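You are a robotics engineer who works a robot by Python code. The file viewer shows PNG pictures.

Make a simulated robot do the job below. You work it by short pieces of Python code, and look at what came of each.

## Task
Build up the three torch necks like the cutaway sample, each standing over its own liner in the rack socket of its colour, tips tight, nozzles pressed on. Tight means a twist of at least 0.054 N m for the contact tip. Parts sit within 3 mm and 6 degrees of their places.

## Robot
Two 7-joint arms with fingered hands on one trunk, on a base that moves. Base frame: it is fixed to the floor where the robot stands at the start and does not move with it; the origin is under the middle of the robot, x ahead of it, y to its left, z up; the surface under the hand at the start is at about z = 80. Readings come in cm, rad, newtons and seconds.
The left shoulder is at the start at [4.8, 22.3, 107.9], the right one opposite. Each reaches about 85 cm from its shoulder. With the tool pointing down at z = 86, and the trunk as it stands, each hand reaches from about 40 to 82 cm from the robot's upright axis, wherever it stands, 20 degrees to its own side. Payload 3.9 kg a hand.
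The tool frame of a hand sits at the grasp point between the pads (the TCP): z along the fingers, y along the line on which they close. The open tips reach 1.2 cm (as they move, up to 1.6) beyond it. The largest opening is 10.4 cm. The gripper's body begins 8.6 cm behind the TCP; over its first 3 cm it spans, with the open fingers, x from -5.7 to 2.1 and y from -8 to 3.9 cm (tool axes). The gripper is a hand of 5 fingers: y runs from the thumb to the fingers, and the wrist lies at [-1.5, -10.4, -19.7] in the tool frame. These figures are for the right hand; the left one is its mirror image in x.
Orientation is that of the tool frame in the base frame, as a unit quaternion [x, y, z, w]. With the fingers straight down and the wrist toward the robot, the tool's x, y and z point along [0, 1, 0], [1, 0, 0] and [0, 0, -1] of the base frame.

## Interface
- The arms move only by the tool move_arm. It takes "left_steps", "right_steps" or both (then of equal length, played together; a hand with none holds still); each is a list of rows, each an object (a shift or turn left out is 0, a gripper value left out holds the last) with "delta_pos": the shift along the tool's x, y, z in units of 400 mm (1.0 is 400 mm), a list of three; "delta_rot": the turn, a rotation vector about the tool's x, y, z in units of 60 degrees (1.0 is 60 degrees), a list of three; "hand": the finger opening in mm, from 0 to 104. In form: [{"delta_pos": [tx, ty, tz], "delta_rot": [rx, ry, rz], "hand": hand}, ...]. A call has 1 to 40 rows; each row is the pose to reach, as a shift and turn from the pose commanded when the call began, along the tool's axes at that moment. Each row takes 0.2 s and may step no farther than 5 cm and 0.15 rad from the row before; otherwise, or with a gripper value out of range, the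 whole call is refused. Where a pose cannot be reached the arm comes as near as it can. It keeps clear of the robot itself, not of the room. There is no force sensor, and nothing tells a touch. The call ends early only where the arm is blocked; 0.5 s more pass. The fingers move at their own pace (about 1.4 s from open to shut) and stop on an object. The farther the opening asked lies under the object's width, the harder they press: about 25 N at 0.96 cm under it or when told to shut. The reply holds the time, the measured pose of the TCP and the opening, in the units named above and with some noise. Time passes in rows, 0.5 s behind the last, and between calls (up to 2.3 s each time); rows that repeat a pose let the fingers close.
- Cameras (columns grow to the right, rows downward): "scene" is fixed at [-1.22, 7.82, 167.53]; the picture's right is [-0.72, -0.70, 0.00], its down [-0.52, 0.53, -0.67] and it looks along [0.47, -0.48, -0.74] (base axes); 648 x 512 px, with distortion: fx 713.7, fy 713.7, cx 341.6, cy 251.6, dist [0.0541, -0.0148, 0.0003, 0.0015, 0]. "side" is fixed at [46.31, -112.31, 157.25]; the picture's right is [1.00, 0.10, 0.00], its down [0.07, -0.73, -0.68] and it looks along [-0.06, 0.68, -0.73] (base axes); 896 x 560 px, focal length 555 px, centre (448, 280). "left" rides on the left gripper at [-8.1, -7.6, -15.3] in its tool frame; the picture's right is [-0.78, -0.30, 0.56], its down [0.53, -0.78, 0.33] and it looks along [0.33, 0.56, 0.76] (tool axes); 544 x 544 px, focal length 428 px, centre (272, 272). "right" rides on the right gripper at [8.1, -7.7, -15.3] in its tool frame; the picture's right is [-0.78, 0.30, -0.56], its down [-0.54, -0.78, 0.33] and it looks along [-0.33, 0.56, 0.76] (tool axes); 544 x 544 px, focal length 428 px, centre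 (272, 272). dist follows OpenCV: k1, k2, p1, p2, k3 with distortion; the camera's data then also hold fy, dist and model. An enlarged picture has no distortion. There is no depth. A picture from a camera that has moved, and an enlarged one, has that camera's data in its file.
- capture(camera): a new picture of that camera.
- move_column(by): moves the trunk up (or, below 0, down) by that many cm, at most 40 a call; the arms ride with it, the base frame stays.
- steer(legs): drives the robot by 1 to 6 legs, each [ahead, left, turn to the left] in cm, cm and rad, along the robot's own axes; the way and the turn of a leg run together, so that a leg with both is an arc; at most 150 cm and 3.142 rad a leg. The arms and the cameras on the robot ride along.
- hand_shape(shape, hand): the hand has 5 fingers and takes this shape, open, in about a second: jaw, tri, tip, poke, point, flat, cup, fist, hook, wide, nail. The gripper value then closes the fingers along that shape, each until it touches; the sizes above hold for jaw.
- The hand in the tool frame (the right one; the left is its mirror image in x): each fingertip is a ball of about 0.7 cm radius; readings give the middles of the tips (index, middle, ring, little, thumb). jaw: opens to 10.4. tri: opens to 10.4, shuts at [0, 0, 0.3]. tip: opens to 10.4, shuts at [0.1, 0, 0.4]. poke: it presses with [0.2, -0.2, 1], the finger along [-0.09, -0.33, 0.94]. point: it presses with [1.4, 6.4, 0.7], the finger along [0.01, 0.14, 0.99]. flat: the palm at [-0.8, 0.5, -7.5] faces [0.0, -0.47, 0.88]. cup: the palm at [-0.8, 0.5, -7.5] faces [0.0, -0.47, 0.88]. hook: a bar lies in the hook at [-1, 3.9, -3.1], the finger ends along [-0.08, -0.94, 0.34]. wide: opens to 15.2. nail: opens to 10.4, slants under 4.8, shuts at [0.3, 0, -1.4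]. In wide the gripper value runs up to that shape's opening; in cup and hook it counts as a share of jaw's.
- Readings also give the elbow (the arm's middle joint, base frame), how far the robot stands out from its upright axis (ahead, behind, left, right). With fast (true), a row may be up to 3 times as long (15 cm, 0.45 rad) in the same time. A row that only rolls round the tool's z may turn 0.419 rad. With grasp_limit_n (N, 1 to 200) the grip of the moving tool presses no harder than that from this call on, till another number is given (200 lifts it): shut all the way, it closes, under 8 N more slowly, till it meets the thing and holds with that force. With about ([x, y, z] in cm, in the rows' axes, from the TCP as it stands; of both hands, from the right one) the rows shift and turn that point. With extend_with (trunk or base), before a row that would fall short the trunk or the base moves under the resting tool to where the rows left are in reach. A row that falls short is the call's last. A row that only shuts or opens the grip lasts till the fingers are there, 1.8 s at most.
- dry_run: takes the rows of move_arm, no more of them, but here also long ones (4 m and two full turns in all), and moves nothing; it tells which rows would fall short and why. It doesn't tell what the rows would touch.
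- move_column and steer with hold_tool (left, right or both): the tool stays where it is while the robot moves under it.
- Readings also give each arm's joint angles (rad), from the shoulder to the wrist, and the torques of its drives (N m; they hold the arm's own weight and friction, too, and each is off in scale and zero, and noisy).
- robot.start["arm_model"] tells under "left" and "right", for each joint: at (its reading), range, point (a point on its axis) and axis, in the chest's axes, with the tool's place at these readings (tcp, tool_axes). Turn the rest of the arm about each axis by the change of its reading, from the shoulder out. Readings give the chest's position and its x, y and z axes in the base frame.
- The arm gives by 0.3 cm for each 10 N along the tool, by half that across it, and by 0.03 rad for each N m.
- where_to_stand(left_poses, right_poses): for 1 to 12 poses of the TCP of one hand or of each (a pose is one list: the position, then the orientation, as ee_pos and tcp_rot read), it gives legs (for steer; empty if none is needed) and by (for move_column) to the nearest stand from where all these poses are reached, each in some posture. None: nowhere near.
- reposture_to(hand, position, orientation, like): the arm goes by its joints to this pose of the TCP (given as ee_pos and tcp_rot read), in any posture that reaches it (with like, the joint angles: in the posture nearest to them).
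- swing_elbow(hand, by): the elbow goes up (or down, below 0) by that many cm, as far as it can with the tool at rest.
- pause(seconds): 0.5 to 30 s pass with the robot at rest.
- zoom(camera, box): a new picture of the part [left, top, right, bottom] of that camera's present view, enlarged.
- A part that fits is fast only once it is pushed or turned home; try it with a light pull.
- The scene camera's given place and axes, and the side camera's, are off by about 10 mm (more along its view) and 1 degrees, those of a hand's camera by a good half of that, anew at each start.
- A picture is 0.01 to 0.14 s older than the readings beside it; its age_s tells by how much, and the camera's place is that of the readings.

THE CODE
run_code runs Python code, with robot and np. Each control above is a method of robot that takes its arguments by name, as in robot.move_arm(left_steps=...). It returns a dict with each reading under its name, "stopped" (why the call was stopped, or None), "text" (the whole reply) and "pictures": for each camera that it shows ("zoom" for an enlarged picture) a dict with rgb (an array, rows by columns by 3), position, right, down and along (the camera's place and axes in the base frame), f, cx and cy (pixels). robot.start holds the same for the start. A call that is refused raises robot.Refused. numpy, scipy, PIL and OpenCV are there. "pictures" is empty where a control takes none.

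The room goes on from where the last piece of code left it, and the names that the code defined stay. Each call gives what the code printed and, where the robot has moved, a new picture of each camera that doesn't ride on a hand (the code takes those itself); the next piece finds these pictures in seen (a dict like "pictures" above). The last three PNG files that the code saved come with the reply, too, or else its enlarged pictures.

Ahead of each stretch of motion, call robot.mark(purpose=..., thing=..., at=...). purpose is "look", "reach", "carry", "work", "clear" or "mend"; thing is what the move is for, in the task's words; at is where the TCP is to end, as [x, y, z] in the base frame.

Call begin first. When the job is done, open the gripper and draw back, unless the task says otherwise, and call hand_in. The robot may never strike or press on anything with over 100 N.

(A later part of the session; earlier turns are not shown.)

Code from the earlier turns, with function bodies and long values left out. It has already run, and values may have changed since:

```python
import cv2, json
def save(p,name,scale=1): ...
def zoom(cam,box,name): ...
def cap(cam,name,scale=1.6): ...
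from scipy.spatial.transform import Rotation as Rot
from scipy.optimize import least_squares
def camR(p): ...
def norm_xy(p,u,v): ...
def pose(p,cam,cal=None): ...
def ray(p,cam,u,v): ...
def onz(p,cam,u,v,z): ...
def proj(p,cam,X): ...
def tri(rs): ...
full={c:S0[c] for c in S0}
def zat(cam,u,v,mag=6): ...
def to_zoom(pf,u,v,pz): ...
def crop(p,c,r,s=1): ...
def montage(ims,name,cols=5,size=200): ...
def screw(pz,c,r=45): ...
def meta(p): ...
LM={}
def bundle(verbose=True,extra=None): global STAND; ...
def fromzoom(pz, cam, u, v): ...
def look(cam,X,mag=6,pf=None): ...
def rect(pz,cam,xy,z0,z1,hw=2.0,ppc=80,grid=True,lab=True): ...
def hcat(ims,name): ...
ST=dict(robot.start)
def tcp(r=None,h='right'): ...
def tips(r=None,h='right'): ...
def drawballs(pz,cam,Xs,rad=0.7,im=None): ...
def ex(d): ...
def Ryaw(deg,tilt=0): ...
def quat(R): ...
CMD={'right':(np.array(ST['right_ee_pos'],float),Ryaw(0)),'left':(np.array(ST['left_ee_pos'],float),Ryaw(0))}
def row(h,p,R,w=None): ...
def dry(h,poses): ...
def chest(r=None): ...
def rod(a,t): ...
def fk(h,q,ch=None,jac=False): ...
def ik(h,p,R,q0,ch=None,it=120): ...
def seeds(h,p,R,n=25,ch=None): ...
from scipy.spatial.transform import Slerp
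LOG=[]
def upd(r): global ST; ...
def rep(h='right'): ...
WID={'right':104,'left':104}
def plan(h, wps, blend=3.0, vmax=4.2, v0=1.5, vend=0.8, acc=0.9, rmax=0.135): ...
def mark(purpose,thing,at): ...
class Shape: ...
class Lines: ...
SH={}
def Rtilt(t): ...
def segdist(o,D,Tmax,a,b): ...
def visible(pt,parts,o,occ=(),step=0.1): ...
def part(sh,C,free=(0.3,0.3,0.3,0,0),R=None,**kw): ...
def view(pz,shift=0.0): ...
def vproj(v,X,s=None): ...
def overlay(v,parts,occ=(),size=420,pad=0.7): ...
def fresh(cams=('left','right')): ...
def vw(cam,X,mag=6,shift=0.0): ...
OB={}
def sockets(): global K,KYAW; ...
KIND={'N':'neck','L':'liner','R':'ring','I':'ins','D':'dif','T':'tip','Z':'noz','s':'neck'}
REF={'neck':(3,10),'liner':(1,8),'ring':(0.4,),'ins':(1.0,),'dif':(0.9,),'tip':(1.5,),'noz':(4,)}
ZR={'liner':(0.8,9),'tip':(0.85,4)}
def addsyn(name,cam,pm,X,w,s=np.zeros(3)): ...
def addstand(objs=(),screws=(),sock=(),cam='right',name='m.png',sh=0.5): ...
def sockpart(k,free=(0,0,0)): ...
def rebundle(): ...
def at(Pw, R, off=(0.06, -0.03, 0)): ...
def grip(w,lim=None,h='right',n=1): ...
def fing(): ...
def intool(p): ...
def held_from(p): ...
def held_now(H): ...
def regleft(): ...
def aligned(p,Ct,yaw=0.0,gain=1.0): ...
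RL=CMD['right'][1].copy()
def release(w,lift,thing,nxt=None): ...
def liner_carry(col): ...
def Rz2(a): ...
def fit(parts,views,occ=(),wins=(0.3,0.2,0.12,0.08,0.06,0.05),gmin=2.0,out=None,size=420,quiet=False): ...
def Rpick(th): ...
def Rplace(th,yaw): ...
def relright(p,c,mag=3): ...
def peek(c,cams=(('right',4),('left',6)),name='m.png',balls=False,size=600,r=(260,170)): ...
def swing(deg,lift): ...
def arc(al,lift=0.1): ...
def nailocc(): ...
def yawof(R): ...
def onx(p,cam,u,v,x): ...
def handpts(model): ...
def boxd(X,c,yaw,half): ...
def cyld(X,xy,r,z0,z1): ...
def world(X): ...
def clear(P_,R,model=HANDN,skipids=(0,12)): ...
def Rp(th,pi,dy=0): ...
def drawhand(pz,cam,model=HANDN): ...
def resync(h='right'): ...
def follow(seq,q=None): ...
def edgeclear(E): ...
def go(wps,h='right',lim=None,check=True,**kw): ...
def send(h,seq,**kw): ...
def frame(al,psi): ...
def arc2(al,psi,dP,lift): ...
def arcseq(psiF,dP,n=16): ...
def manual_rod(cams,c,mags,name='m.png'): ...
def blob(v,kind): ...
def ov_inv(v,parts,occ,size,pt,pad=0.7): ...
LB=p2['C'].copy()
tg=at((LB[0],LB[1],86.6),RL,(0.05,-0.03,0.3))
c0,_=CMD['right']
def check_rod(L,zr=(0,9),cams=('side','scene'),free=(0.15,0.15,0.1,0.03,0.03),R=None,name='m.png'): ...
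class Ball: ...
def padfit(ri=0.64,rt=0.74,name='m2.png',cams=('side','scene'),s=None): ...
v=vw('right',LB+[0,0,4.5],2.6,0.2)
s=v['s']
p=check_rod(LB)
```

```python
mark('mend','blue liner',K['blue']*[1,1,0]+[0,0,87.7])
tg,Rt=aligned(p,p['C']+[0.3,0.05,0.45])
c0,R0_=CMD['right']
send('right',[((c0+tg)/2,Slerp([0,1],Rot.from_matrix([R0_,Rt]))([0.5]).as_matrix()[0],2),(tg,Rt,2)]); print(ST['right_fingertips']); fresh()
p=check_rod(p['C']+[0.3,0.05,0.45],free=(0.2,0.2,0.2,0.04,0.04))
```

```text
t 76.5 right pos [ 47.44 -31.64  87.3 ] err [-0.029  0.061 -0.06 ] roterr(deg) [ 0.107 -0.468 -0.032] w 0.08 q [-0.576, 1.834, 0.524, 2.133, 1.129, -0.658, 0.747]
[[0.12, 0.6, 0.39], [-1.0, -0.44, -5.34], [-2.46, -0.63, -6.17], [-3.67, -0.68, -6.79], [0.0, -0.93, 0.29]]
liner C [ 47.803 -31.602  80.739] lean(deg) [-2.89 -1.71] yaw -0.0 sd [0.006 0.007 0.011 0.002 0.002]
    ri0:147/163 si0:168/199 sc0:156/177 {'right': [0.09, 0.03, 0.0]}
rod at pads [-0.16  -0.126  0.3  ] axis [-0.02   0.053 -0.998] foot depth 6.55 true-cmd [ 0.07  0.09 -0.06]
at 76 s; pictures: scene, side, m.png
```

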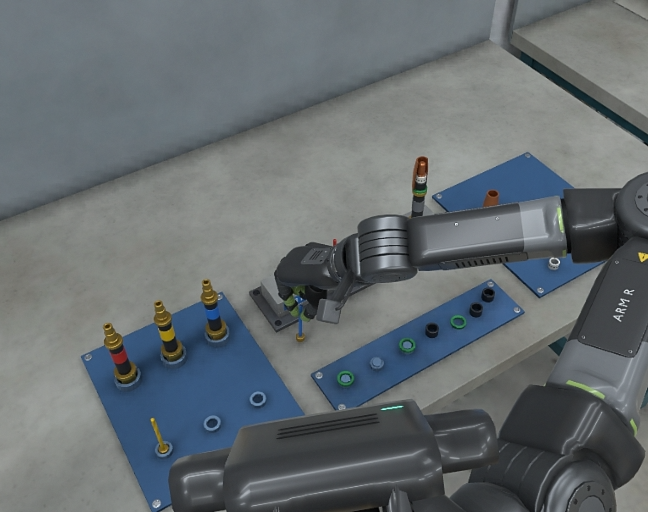

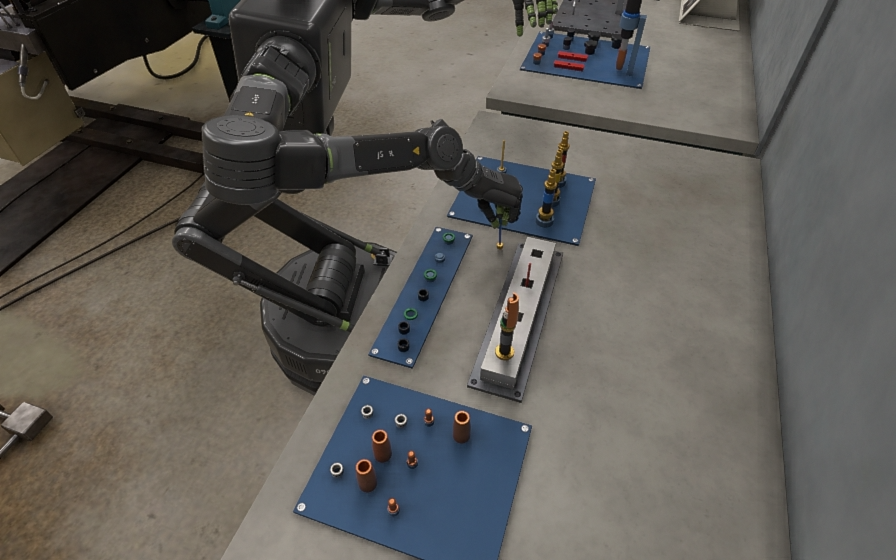

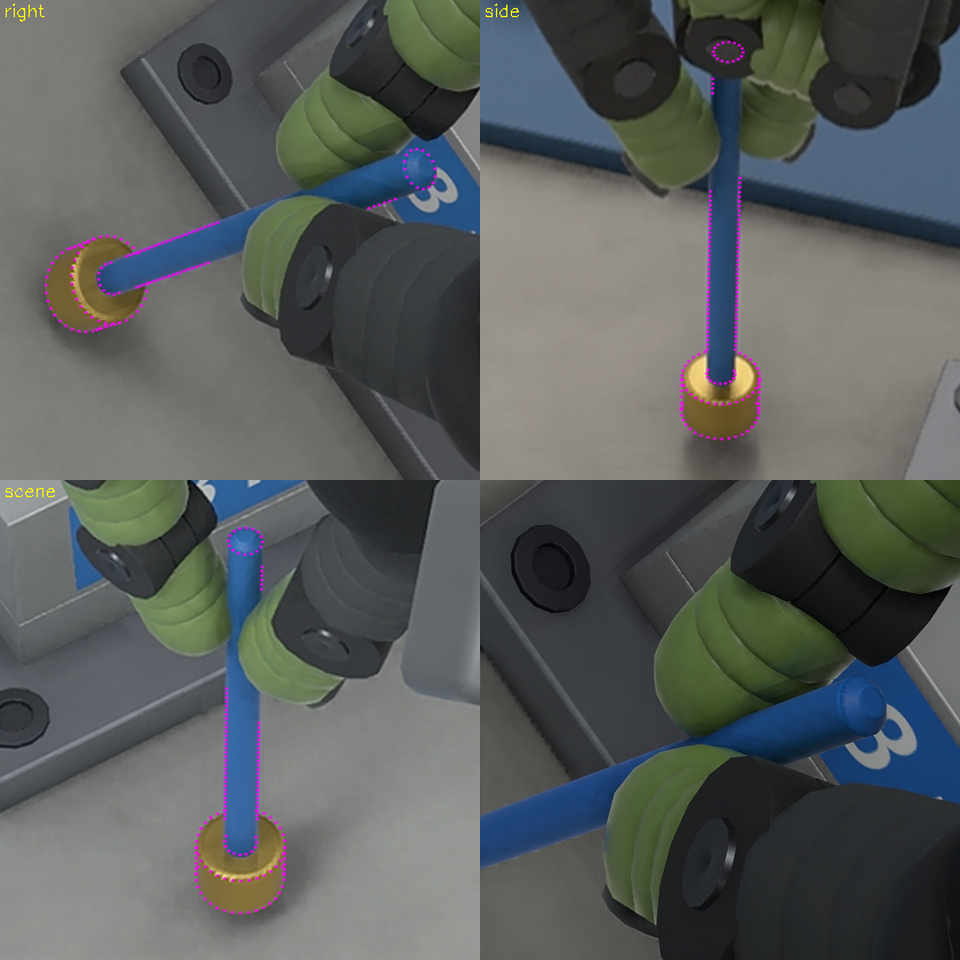

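```python
for l in LOG:
    if l['right_shape']=='tip':
        f=l['right_fingertips']; print(l['time_s'],l['right_width'],f[0],f[4],'mid',f[1][2],'gap',round(np.linalg.norm(np.array(f[0])-f[4]),2))
r=robot.capture(camera='right'); print({k:v for k,v in r.items() if k in('time_s','right_fingertips','right_width','text')})
fresh(); p=check_rod(p['C'],R=p['R'],free=(0.2,0.2,0.2,0.04,0.04))
```

```text
4.2 10.33 [-0.05, 5.84, 0.32] [0.03, -5.84, 0.14] mid -4.27 gap 11.68
7.7 2.2 [-0.02, 1.81, 0.42] [0.1, -1.97, 0.38] mid -4.69 gap 3.78
8.8 1.45 [0.13, 1.13, 0.42] [-0.03, -1.32, 0.2] mid -4.69 gap 2.47
10.4 0.36 [0.17, 0.59, 0.29] [-0.01, -0.74, 0.2] mid -5.23 gap 1.35
13.8 0.36 [0.09, 0.56, 0.37] [0.21, -0.74, 0.21] mid -5.79 gap 1.32
15.1 0.36 [0.09, 0.56, 0.37] [0.21, -0.74, 0.21] mid -5.79 gap 1.32
16.2 0.37 [0.09, 0.56, 0.37] [0.21, -0.74, 0.21] mid -5.79 gap 1.32
17.8 1.74 [-0.11, 1.52, 0.46] [0.1, -1.5, 0.29] mid -4.93 gap 3.03
21.6 1.47 [0.1, 1.37, 0.4] [0.02, -1.49, 0.27] mid -4.72 gap 2.86
22.8 0.2 [0.14, 0.74, 0.43] [0.01, -0.68, 0.24] mid -5.04 gap 1.44
26.4 0.1 [0.16, 0.28, 0.33] [-0.04, -0.41, 0.08] mid -5.78 gap 0.76
72.5 9.34 [0.09, 5.34, 0.36] [0.04, -5.7, 0.18] mid -4.38 gap 11.04
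74.6 1.35 [0.11, 0.98, 0.34] [-0.04, -1.41, 0.27] mid -4.79 gap 2.4
75.5 0.08 [0.12, 0.6, 0.39] [0.01, -0.97, 0.34] mid -4.8 gap 1.57
76.5 0.08 [0.12, 0.6, 0.39] [0.0, -0.93, 0.29] mid -5.34 gap 1.54
{'text': 'taken'}
liner C [ 47.803 -31.604  80.741] lean(deg) [-2.93 -1.67] yaw -0.0 sd [0.006 0.007 0.011 0.002 0.002]
    ri0:144/163 si0:167/199 sc0:156/177 {'right': [0.09, 0.03, -0.0]}
rod at pads [-0.16  -0.123  0.3  ] axis [-0.019  0.052 -0.998] foot depth 6.55 true-cmd [ 0.06  0.09 -0.06]
at 76 s; pictures: m.png
```

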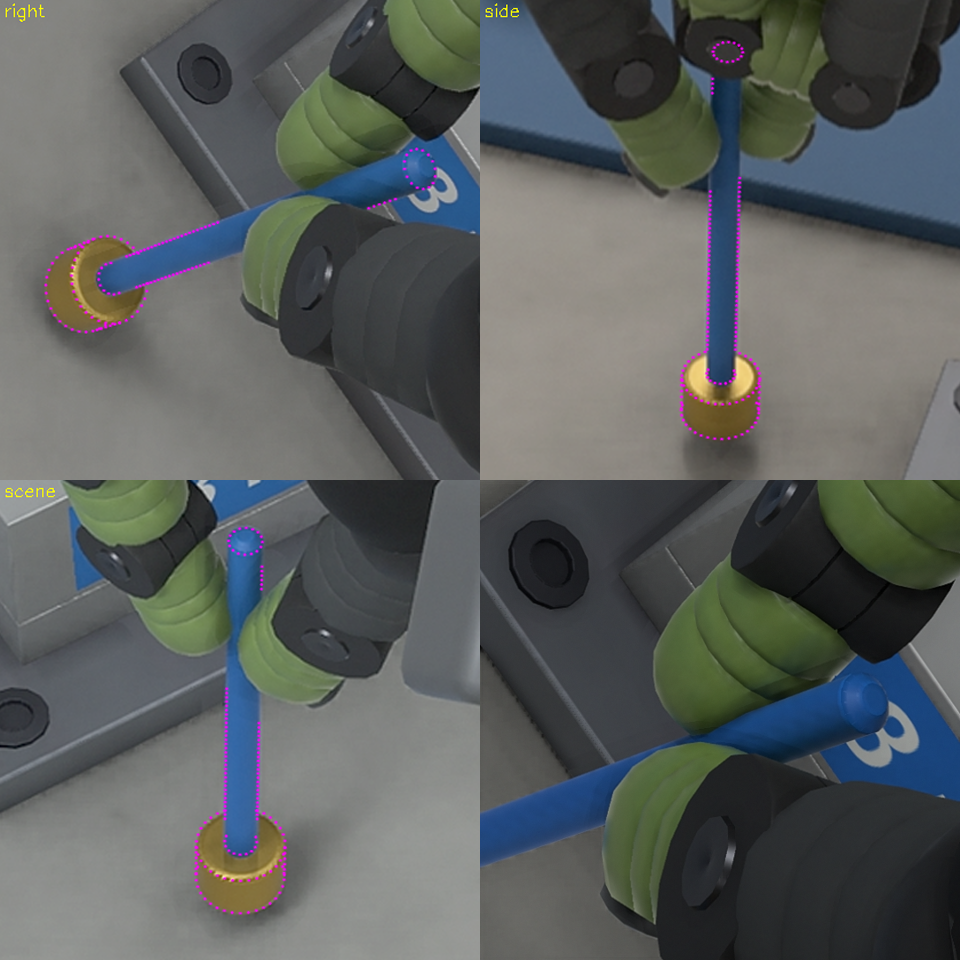

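```python
HZ=[]
def handzoom(box=(215,295,325,405)):
    p_=robot.zoom(camera='right',box=list(box))['pictures']['zoom']; HZ.append(p_['rgb']); return p_['rgb']
handzoom()
k=K['blue']; w1=aligned(p,[p['C'][0]+0.5,p['C'][1]-0.3,85.8]); w2=aligned(p,[k[0]-0.3,k[1]+0.2,86.0]); w3=aligned(p,[k[0],k[1],84.7])
go([w1,w2,w3],blend=1.5,v0=0.8,vend=0.4,acc=0.5,vmax=2.5); print(ST['right_fingertips']); fresh(); handzoom()
def over_socket(col,C,zr=(0,9),free=(0.4,0.4,0.3,0.08,0.08),wins=(0.5,0.3,0.2,0.12,0.08,0.05)):
    c=C+[0,0,3.5+zr[0]/3]; ims=[]; p=part('liner',C,free,name='liner',zr=zr)
    fit([p,sockpart(col)],[vw('right',c,3,0.1),vw('side',c),vw('scene',c)],fing(),out=ims,wins=wins); montage(ims+HZ[-2:],'m.png',3,420); print('off',p['C']-K[col],p['q']); return p
p=over_socket('blue',np.array([k[0],k[1],84.7]))
```

```text
t 78.7 right pos [ 54.71 -36.21  91.31] err [-0.046  0.025 -0.017] roterr(deg) [ 0.042 -0.195  0.059] w 0.02 q [-0.627, 2.03, 0.593, 1.768, 1.632, -0.634, 0.318]
[[0.21, 0.39, 0.41], [-1.0, -0.44, -5.34], [-2.48, -0.63, -6.15], [-3.74, -0.68, -6.78], [0.08, -1.14, 0.38]]
liner C [ 54.57  -36.529  84.551] lean(deg) [-1.59  1.55] yaw 0.0 sd [0.005 0.006 0.009 0.002 0.002]
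    ri0:142/160 ri1:74/75 si0:167/199 si1:71/71 sc0:157/175 sc1:66/66 {'right': [-0.03, -0.06, 0.02]}
off [-0.181 -0.198  0.199] {'right': np.float64(0.8875), 'side': np.float64(0.8391959798994975), 'scene': np.float64(0.8971428571428571)}
at 79 s; pictures: scene, side, m.png
```

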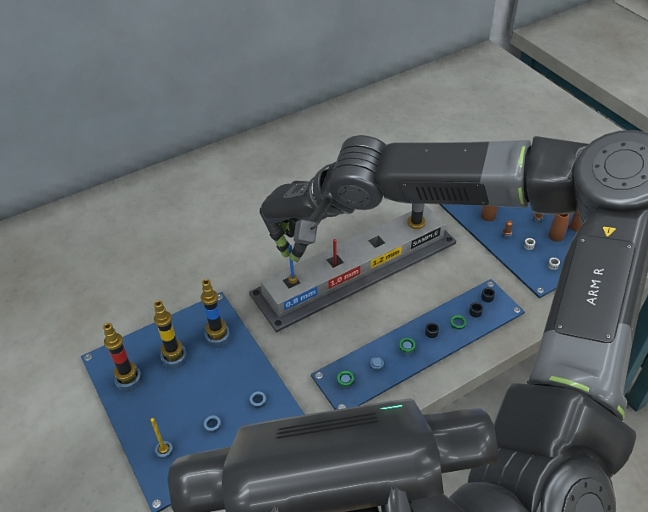

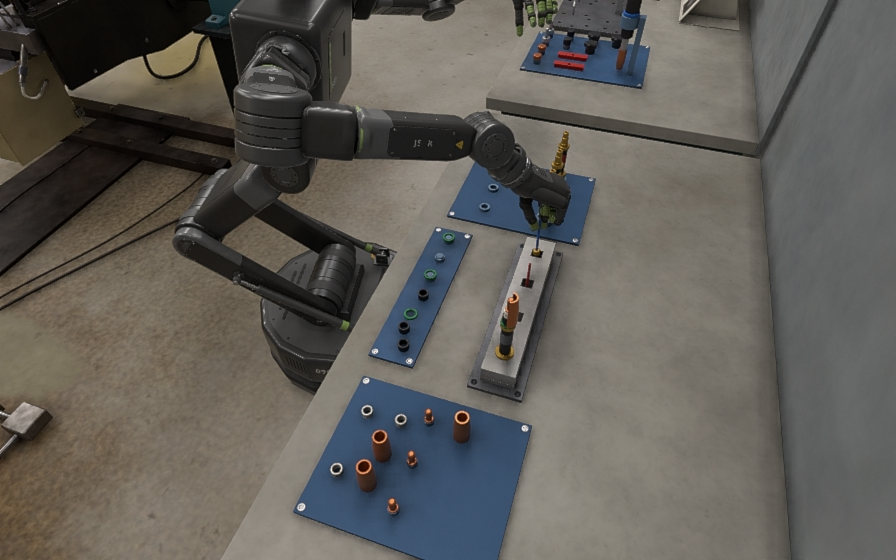

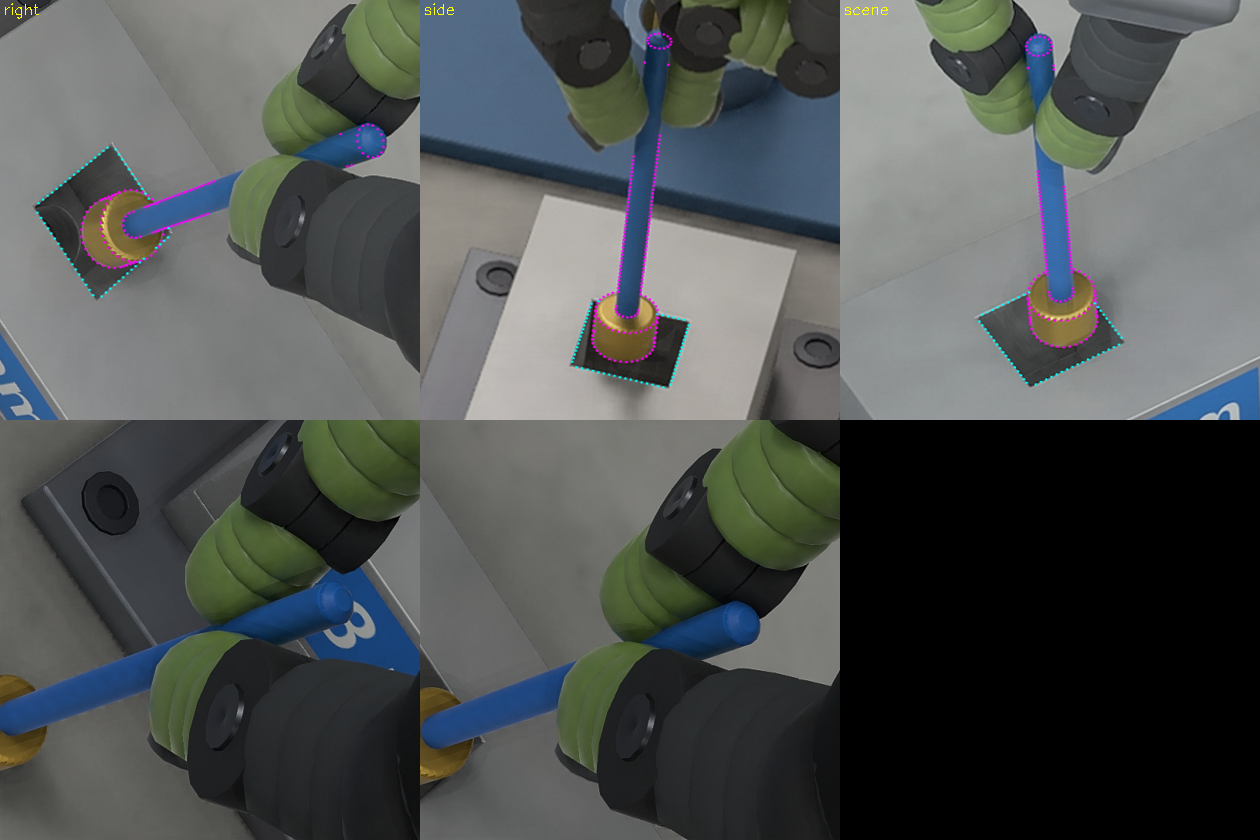

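```python
w1=aligned(p,[k[0],k[1],84.0],gain=0.7); w2=aligned(p,[k[0],k[1],83.1]); w3=aligned(p,[k[0],k[1],82.4])
send('right',[w1+(2,),w2+(2,),w3+(2,)]); print(ST['right_fingertips']); fresh(); handzoom()
p=over_socket('blue',np.array([k[0],k[1],82.4]),zr=(2.0,9),free=(0.3,0.3,0.2,0.04,0.04),wins=(0.3,0.2,0.12,0.08,0.05))
```

```text
t 79.6 right pos [ 55.13 -36.05  89.18] err [0.005 0.169 0.007] roterr(deg) [-0.089 -0.126  0.086] w 0.02 q [-0.698, 2.049, 0.602, 1.726, 1.688, -0.592, 0.278]
[[0.21, 0.39, 0.41], [-1.0, -0.44, -5.34], [-2.48, -0.63, -6.15], [-3.74, -0.68, -6.78], [0.08, -1.14, 0.38]]
liner C [ 54.796 -36.259  82.486] lean(deg) [-0.01  0.05] yaw 0.0 sd [0.014 0.016 0.018 0.003 0.003]
    ri0:57/58 ri1:68/71 si0:85/102 si1:79/79 sc0:75/76 sc1:76/79 {'right': [-0.1, -0.02, 0.06]}
off [ 0.045  0.071 -1.866] {'right': np.float64(0.9827586206896551), 'side': np.float64(0.8333333333333334), 'scene': np.float64(0.9868421052631579)}
at 80 s; pictures: scene, side, m.png
```

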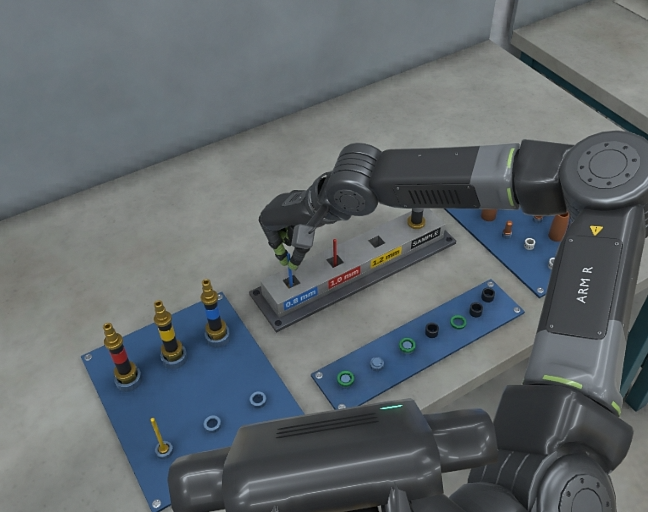

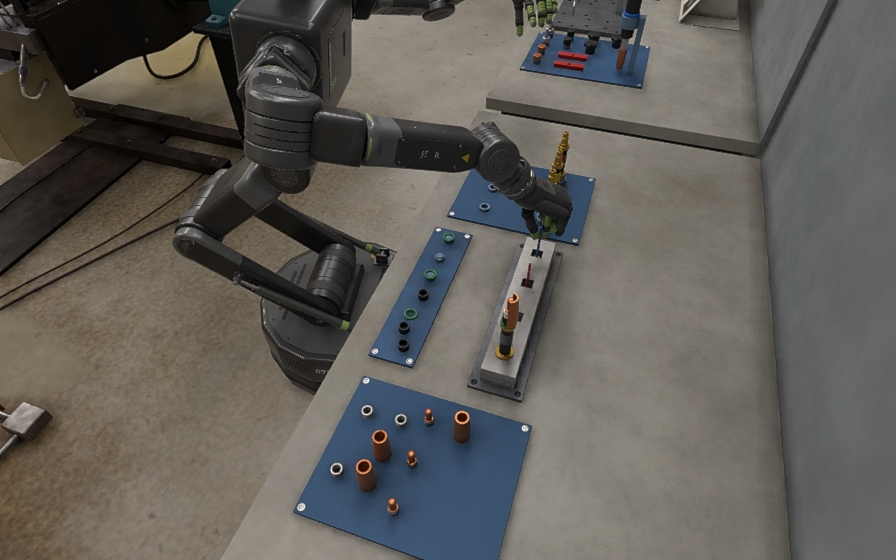

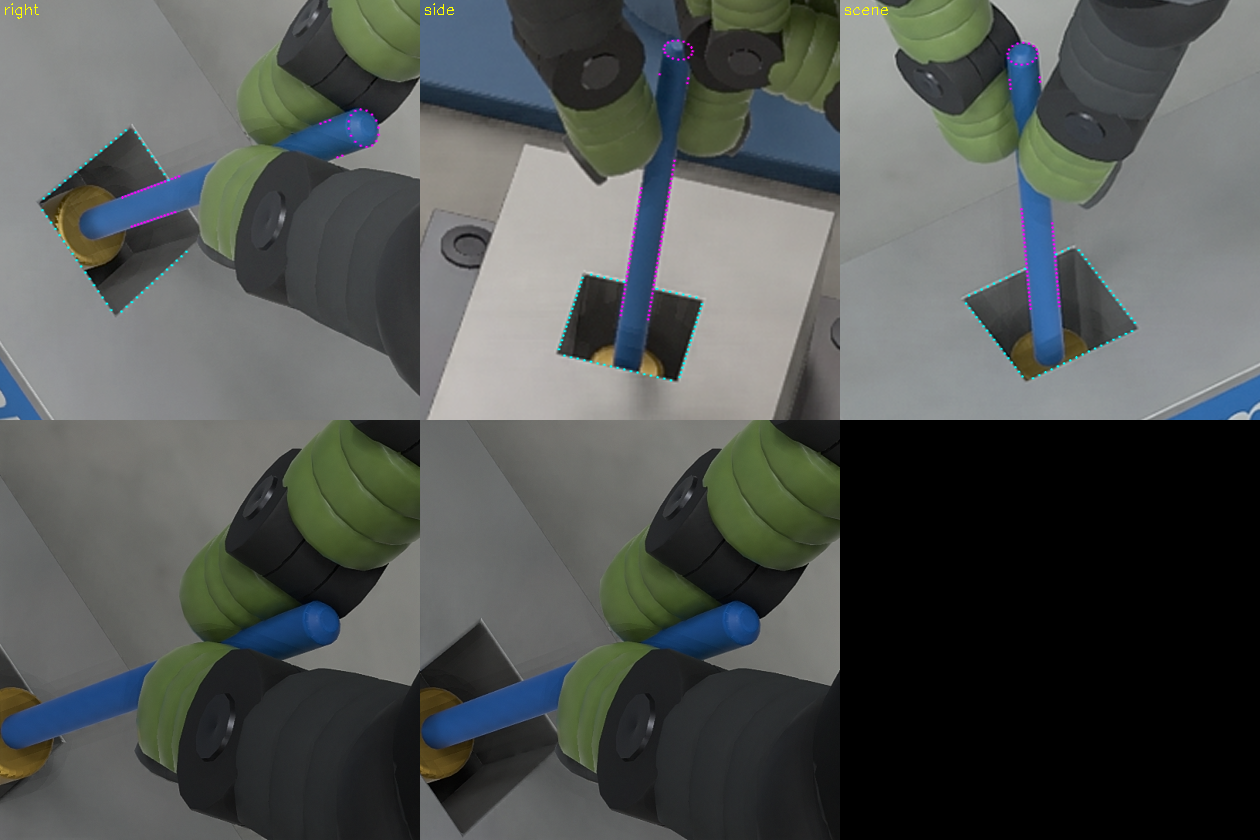

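```python
def seat_liner(col,p,w):
    k=K[col]; tg,Rt=aligned(p,[k[0],k[1],81.15],gain=0)
    send('right',[(tg+[0,0,d],Rt,w) for d in (1.0,0.6,0.25,0)]); fresh(); handzoom()
    return over_socket(col,np.array([k[0],k[1],81.15]),zr=(3.2,9),free=(0.2,0.2,0.4,0.04,0.04),wins=(0.3,0.2,0.12,0.08,0.05))
p=seat_liner('blue',p,2)
```

```text
t 80.6 right pos [ 55.04 -36.26  87.89] err [-0.04   0.03   0.053] roterr(deg) [ 0.004 -0.195 -0.074] w 0.02 q [-0.724, 2.051, 0.592, 1.724, 1.667, -0.559, 0.288]
liner C [ 54.775 -36.338  81.187] lean(deg) [ 0.17 -0.38] yaw 0.0 sd [0.026 0.027 0.021 0.005 0.004]
    ri0:33/34 ri1:60/60 si0:53/71 si1:79/79 sc0:50/52 sc1:71/71 {'right': [-0.12, 0.02, 0.05]}
off [ 0.025 -0.008 -3.165] {'right': np.float64(0.9705882352941176), 'side': np.float64(0.7464788732394366), 'scene': np.float64(0.9615384615384616)}
at 81 s; pictures: scene, side, m.png
```

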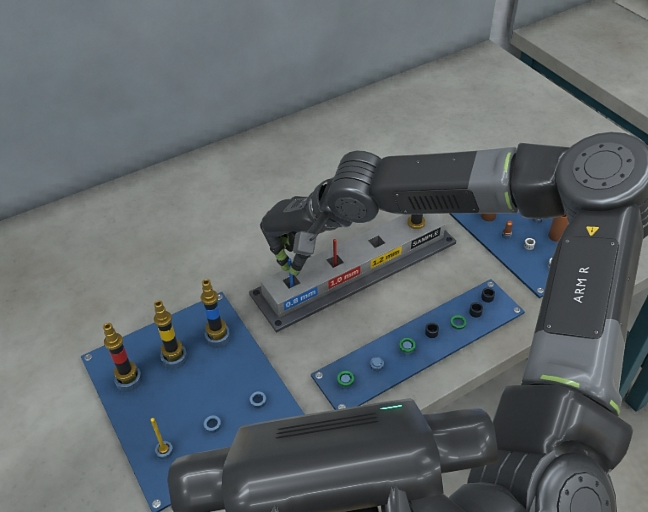

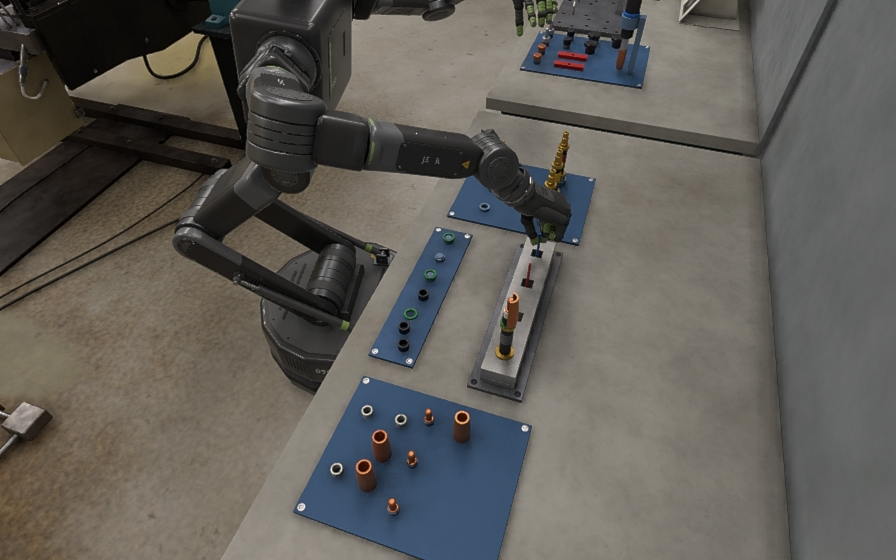

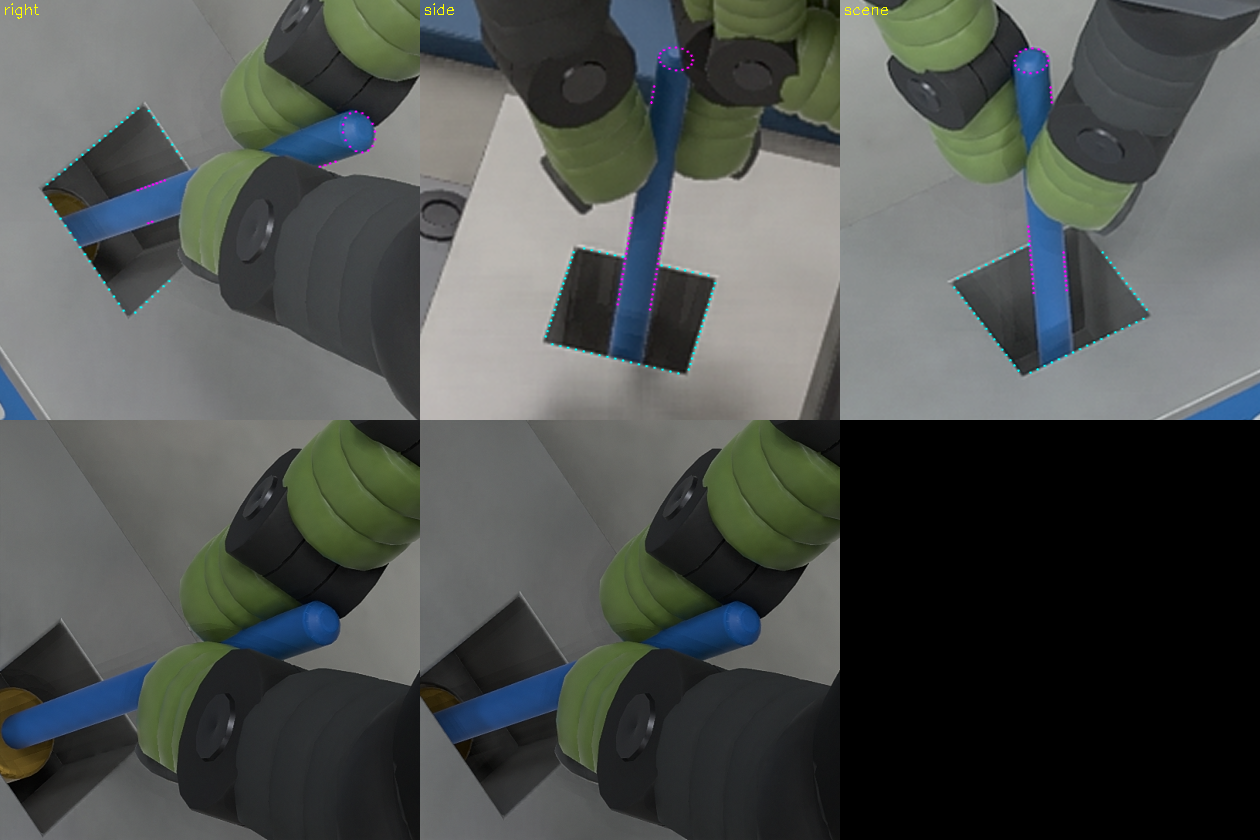

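```python
c0,Rn=CMD['right']; c0=c0.copy()
release(15,3,'blue liner')
L=OB['L_yellow']; RY=Rn
tg=at((L[0],L[1],87.15),RY,(0.06,-0.15,0.3))
mark('reach','yellow liner',tg)
go([(c0+[0,0,5],Rn,15),(np.array([47,-24,94.5]),RY,15),(tg+[0,0,6],RY,15),(tg,RY,12)],blend=3,v0=1.0,vend=0.4,acc=0.7); print(ST['right_fingertips'],ST['right_elbow'])
fresh(); p=check_rod(L,zr=(0.8,9),cams=('side',))
```

```text
t 82.1 right pos [ 55.   -36.31  87.88] err [-0.08  -0.02   0.043] roterr(deg) [-0.178 -0.055 -0.074] w 1.67 q [-0.723, 2.049, 0.59, 1.724, 1.667, -0.559, 0.286]
t 86.4 right pos [47.21 -6.27 87.39] err [ 0.011  0.238 -0.063] roterr(deg) [-0.178 -0.055 -0.074] w 1.27 q [-1.072, 2.557, 1.122, 2.131, 0.988, -1.047, 1.517]
[[0.1, 1.23, 0.36], [-0.9, -0.39, -4.73], [-2.43, -0.67, -5.64], [-3.69, -0.74, -6.26], [-0.01, -1.41, 0.34]] [31.48, -38.93, 117.26]
liner C [47.043 -6.473 80.767] lean(deg) [-0.05  0.07] yaw 0.0 sd [0.009 0.087 0.062 0.002 0.002]
    ri0:152/159 si0:174/199 {'right': [-0.03, -0.04, -0.2]}
rod at pads [-0.119 -0.184  0.3  ] axis [ 0.012  0.024 -1.   ] foot depth 6.42 true-cmd [-0.02  0.2  -0.26]
at 86 s; pictures: scene, side, m.png
```

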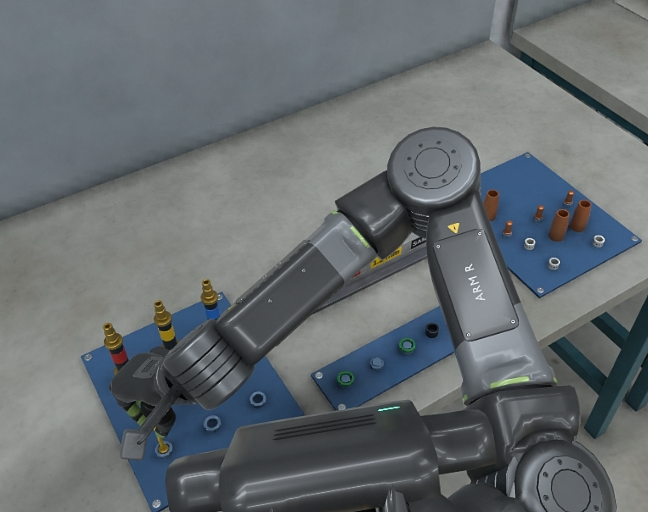

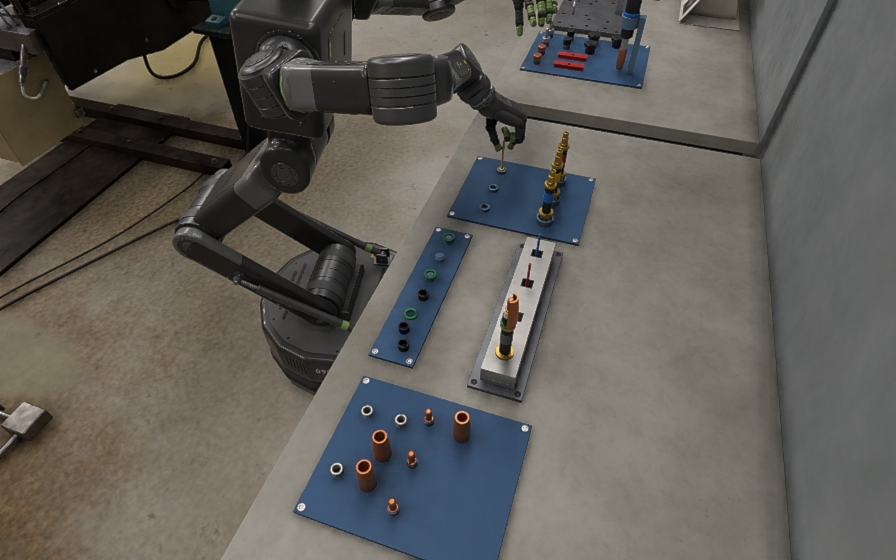

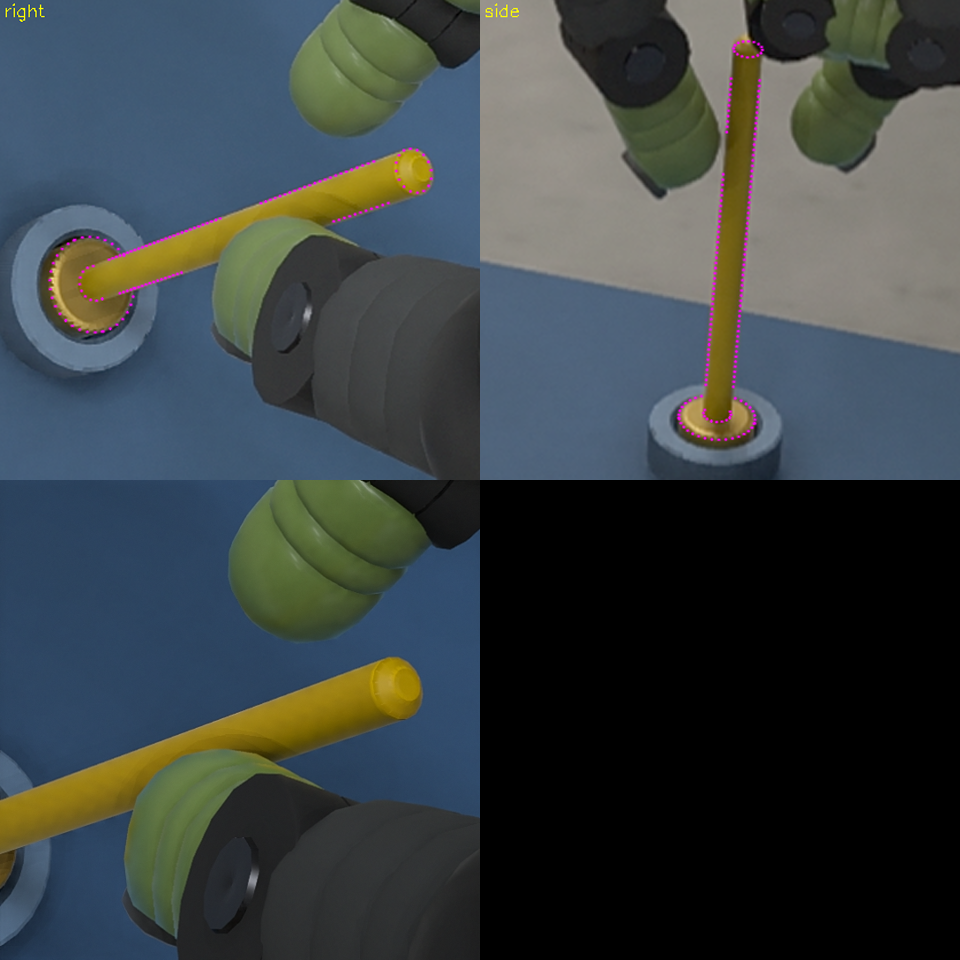

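```python
def fit(parts,views,occ=(),wins=(0.3,0.2,0.12,0.08,0.06,0.05),gmin=2.0,out=None,size=420,quiet=False):
    for p in parts: p['C0']=p['C'].copy();p['R0']=p['R'].copy();p['x']=np.zeros(6)
    cs=sorted({v['p']['cam'] for v in views if v['shift']>0}); csig={v['p']['cam']:v['shift'] for v in views if v['shift']>0}
    for w in wins:
        data=[]
        for vi,v in enumerate(views):
            H,W=v['im'].shape[:2]
            for pi,p in enumerate(parts):
                if p.get('ghost') or v['p']['cam'] in p.get('skip',()): continue
                if 'only' in v and p.get('name') not in v['only']: continue
                if 'only' not in v and p.get('aux'): continue
                L,T=visible(p,parts,v['o']+v['s'],occ)
                if not len(L): continue
                X=L@p['R'].T+p['C']; uv,dep=vproj(v,X); uv2,_=vproj(v,X+0.01*T@p['R'].T)
                t=uv2-uv;t/=np.linalg.norm(t,axis=1)[:,None]+1e-9;nr=np.c_[-t[:,1],t[:,0]]; ppc=v['p']['f']/dep.mean()
                wp=max(w*ppc,2.5); ds=np.arange(-wp-1,wp+1.01,0.5); tw=min(max(1,0.025*ppc),4)
                prof=0
                for a in(-tw,0,tw):
                    Q=(uv[:,None]+nr[:,None]*ds[None,:,None]+t[:,None]*a).astype(np.float32)
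                    prof=prof+cv2.remap(v['im'],Q[...,0],Q[...,1],cv2.INTER_LINEAR,borderMode=cv2.BORDER_REPLICATE)/3
                g=np.linalg.norm(prof[:,2:]-prof[:,:-2],axis=2); dd=ds[1:-1]
                pk=np.zeros_like(g,bool); pk[:,1:-1]=(g[:,1:-1]>=g[:,:-2])&(g[:,1:-1]>g[:,2:])
                sc=np.where(pk,g**0.7*np.exp(-0.5*(dd/wp*1.2)**2),0); j=sc.argmax(1).clip(1,g.shape[1]-2); ar=np.arange(len(j))
                gm,g0,gp=g[ar,j-1],g[ar,j],g[ar,j+1]; off=dd[j]+0.25*(gm-gp)/np.minimum(gm-2*g0+gp,-1e-6)
                ok=(sc.max(1)>0)&(g0>gmin)&(uv[:,0]>3)&(uv[:,1]>3)&(uv[:,0]<W-4)&(uv[:,1]<H-4)
                if ok.sum(): data.append((vi,pi,L[ok],(uv+nr*off[:,None])[ok],nr[ok],ppc,np.minimum(1,g0[ok]/10)**0.5*p.get('w',1),len(L)))
        idx=[(pi,a) for pi,p in enumerate(parts) for a in range(6) if p['free'][a]>0]
        def unpack(x):
            xs=[np.zeros(6) for p in parts]
            for k,(pi,a) in enumerate(idx): xs[pi][a]=x[k]
            ss={c:x[len(idx)+3*k:len(idx)+3*k+3] for k,c in enumerate(cs)}
            ps=[]
            for p,xx in zip(parts,xs):
                if 'on' in p: ps.append((ps[p['on']][0]+ps[p['on']][1]@(p['rel']+xx[:3]),ps[p['on']][1]@Rtilt(xx[3:5])@rod([0,0,1],xx[5]+p.get('spin',0))))
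                else: ps.append((p['C0']+xx[:3],p['R0']@Rtilt(xx[3:5])@rod([0,0,1],xx[5])))
            return xs,ps,ss
        def res(x,det=False):
            xs,ps,ss=unpack(x); o=[]
            for vi,pi,L,e,nr,ppc,wt,_ in data:
                uv,_=vproj(views[vi],L@ps[pi][1].T+ps[pi][0],ss.get(views[vi]['p']['cam'])); r=((uv-e)*nr).sum(1)/ppc
                if det: o.append(r); continue
                sc=max(w/4,0.015); o.append(np.sign(r)*np.sqrt(np.log1p((r/sc)**2))*wt*sc/0.04)
            if det: return o
            o.append(np.array([xs[pi][a]/parts[pi]['free'][a] for pi,a in idx]))
            for c in cs: o.append(ss[c]/csig[c])
            return np.concatenate(o)
        x0=np.array([parts[pi]['x'][a] for pi,a in idx]+[c_ for c in cs for c_ in [v for v in views if v['p']['cam']==c][0]['s']])
        if len(x0)==0: break
        s=least_squares(res,x0,max_nfev=15); xs,ps,ss=unpack(s.x)
        for p,xx,(C,R) in zip(parts,xs,ps): p['x']=xx;p['C']=C;p['R']=R
        for v in views:
            if v['p']['cam'] in ss: v['s']=ss[v['p']['cam']]
    if len(x0):
        rr=res(s.x,True)
        for pi,p in enumerate(parts): p['q']={views[d[0]]['p']['cam']:round(float((np.abs(r)<0.03).sum()/d[7]),2) for d,r in zip(data,rr) if d[1]==pi}
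    if not quiet and len(x0):
        sd=np.sqrt(np.diag(np.linalg.pinv(s.jac.T@s.jac)))
        for pi,p in enumerate(parts):
            if p['free'].any(): print(p.get('name',pi),'C',p['C'],'lean(deg)',np.degrees(p['R'][:2,2]).round(2),'yaw',round(np.degrees(np.arctan2(p['R'][1,0],p['R'][0,0])),1),'sd',np.array([sd[k] for k,(a,b) in enumerate(idx) if a==pi]))
        print('   ',' '.join('%s%d:%d/%d'%(views[d[0]]['p']['cam'][:2],d[1],(np.abs(r)<0.03).sum(),d[7]) for d,r in zip(data,rr)),{c:ss[c].round(2).tolist() for c in cs},'sd',sd[len(idx):].round(3))
    if out is not None:
        for v in views:
            out.append(overlay(v,[p for p in parts if (p.get('name') in v['only'] if 'only' in v else not p.get('aux'))],occ,size))
    return parts
SH['washer']=Shape([(0,-0.06,0,0),(0.54,-0.06,0,0),(0.54,-0.03,1,0),(0.3,0,0,0),(0,0,0,0)])
HANDMASK=np.array([(255,330),(258,290),(300,230),(385,190),(440,178),(544,235),(544,544),(470,544),(440,450),(330,465),(240,420),(238,370)],np.int32)
def free_in_right(X,m=14):
    o,R=pose(full['right'],'right')
    if (X-o)@R[:,2]<5: return False
    uv=proj(full['right'],'right',X)
    return m<uv[0]<544-m and m<uv[1]<544-m and cv2.pointPolygonTest(HANDMASK,(float(uv[0]),float(uv[1])),True)<-m
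PRESENT=set(k for k in OB if not k.startswith('L_'))
def aux(skip=(),nmax=4,sh=0.2):
    # fixed features that the right camera sees beside the hand
    cand=[]; o,_=pose(full['right'],'right')
    for n in LM:
        if n[:2] in('A_','S_','B_') and free_in_right(LM[n],10): cand.append((np.linalg.norm(LM[n]-o),part('washer',LM[n],(0,0,0),name=n,aux=True,w=1.5),LM[n],6))
    for k_ in PRESENT:
        kind=KIND[k_[0]]; hs=REF[kind]; c=OB[k_]+[0,0,np.mean(hs)]
        if k_ in skip or not all(free_in_right(OB[k_]+[0,0,h],22) for h in hs): continue
        size={'neck':13,'noz':7}.get(kind,4); mag=float(np.clip(544/(428.5*size/np.linalg.norm(c-o))*0.9,1.5,6))
        q=part(kind,OB[k_],(0,0,0),name=k_,aux=True,w=0.5)
        if kind in ZR: q['zr']=ZR[kind]
        if k_=='samp': q['zr']=(0,9.5)
        cand.append((np.linalg.norm(c-o),q,c,mag))
    cand=sorted(cand,key=lambda t:t[0])[:nmax]; ps=[];vs=[]
    for d,q,c,m in cand:
        v=vw('right',c,m,sh); v['only']=(q['name'],); ps.append(q);vs.append(v)
    return ps,vs
def check_rod(L,zr=(0,9),cams=('side','scene'),free=(0.1,0.1,0.05,0.03,0.03),R=None,name='m.png'):
    ims=[]; p=part('liner',L,free,zr=zr,name='liner',R=R); c=L+[0,0,4.5]; v=vw('right',c,2.6,0.2); ap,av=aux()
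    fit([p]+ap,[v]+[vw(cm,c) for cm in cams]+av,fing(),out=ims); t,R_=tcp(); t=t+v['s']
    a_=R_.T@p['R'][:,2]; c_=R_.T@(p['C']-t); p['pad']=c_+a_*(0.3-c_[2])/a_[2]; print('rod at pads',p['pad'].round(3),'axis',a_.round(3),'foot depth',c_[2].round(2),'true-cmd',(t-CMD['right'][0]).round(2))
    ims.append(handzoom()); montage(ims,name,4,320); return p
p=check_rod(L,zr=(0.8,9),cams=('side',),free=(0.01,0.01,0.01,0.003,0.003)); cap('right','r6')
```

```text
liner C [47.042 -6.48  80.747] lean(deg) [-0.04  0.07] yaw 0.0 sd [0.006 0.008 0.009 0.001 0.002]
    ri0:149/157 si0:168/199 ri1:26/33 {'right': [-0.09, -0.01, -0.1]} sd [0.015 0.009 0.039]
rod at pads [-0.166 -0.139  0.3  ] axis [ 0.012  0.024 -1.   ] foot depth 6.54 true-cmd [-0.07  0.23 -0.16]
at 86 s; pictures: m.png, r6.png
```

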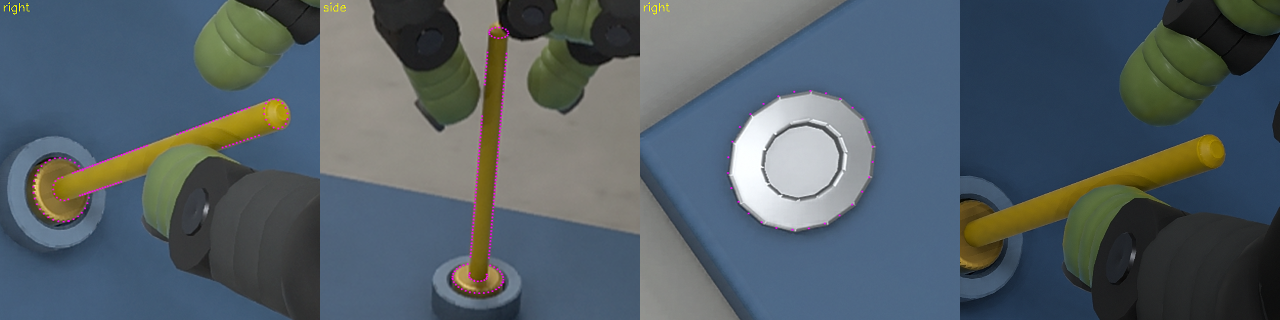

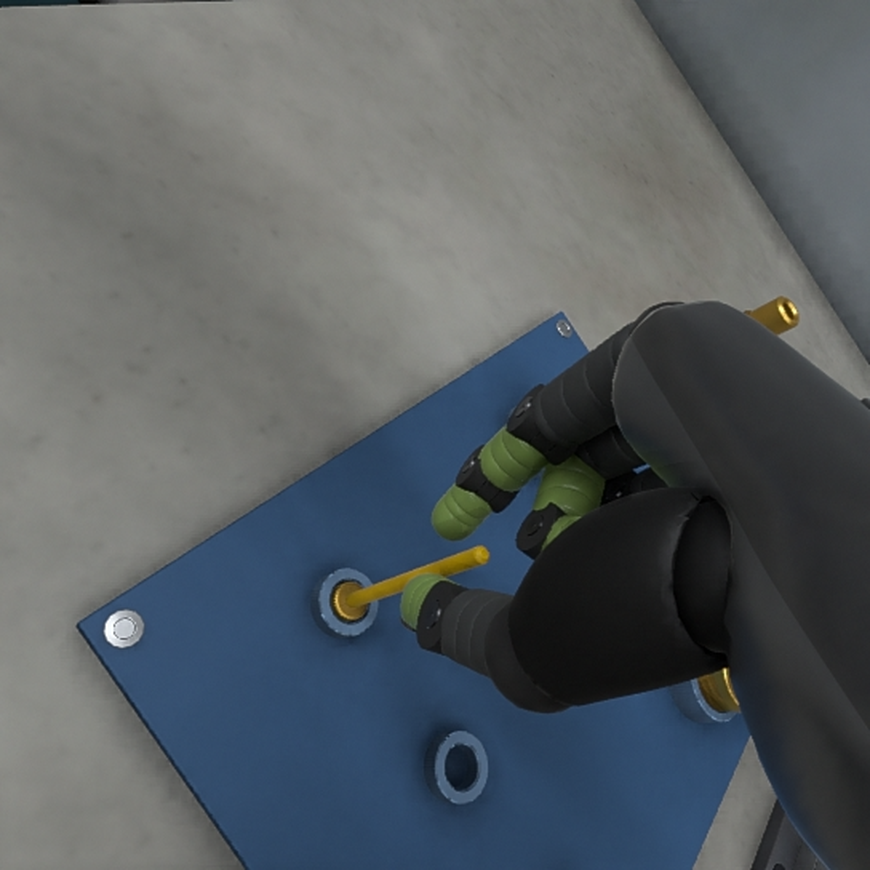

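```python
c0,Rn=CMD['right']; send('right',[(c0+Rn@np.array([-0.19,-0.04,0]),Rn,12)]); fresh()
p=check_rod(L,zr=(0.8,9),cams=('side',),free=(0.01,0.01,0.01,0.003,0.003))
if abs(p['pad'][0]-0.04)<0.09:
    grip(2,6); print(ST['right_fingertips']); fresh(); p=check_rod(L,zr=(0.8,9),cams=('side',),name='m2.png')
```

```text
t 87.0 right pos [47.21 -6.52 87.42] err [ 0.001  0.182 -0.029] roterr(deg) [-0.178 -0.055 -0.074] w 1.27 q [-1.072, 2.55, 1.119, 2.131, 0.986, -1.042, 1.511]
liner C [47.041 -6.481 80.749] lean(deg) [-0.03  0.04] yaw 0.0 sd [0.006 0.008 0.009 0.001 0.002]
    ri0:166/178 si0:173/199 ri1:33/33 {'right': [0.13, -0.05, -0.11]} sd [0.015 0.01  0.043]
rod at pads [ 0.168 -0.277  0.3  ] axis [ 0.012  0.024 -1.   ] foot depth 6.56 true-cmd [ 0.13  0.13 -0.14]
at 87 s; pictures: scene, side, m.png
```

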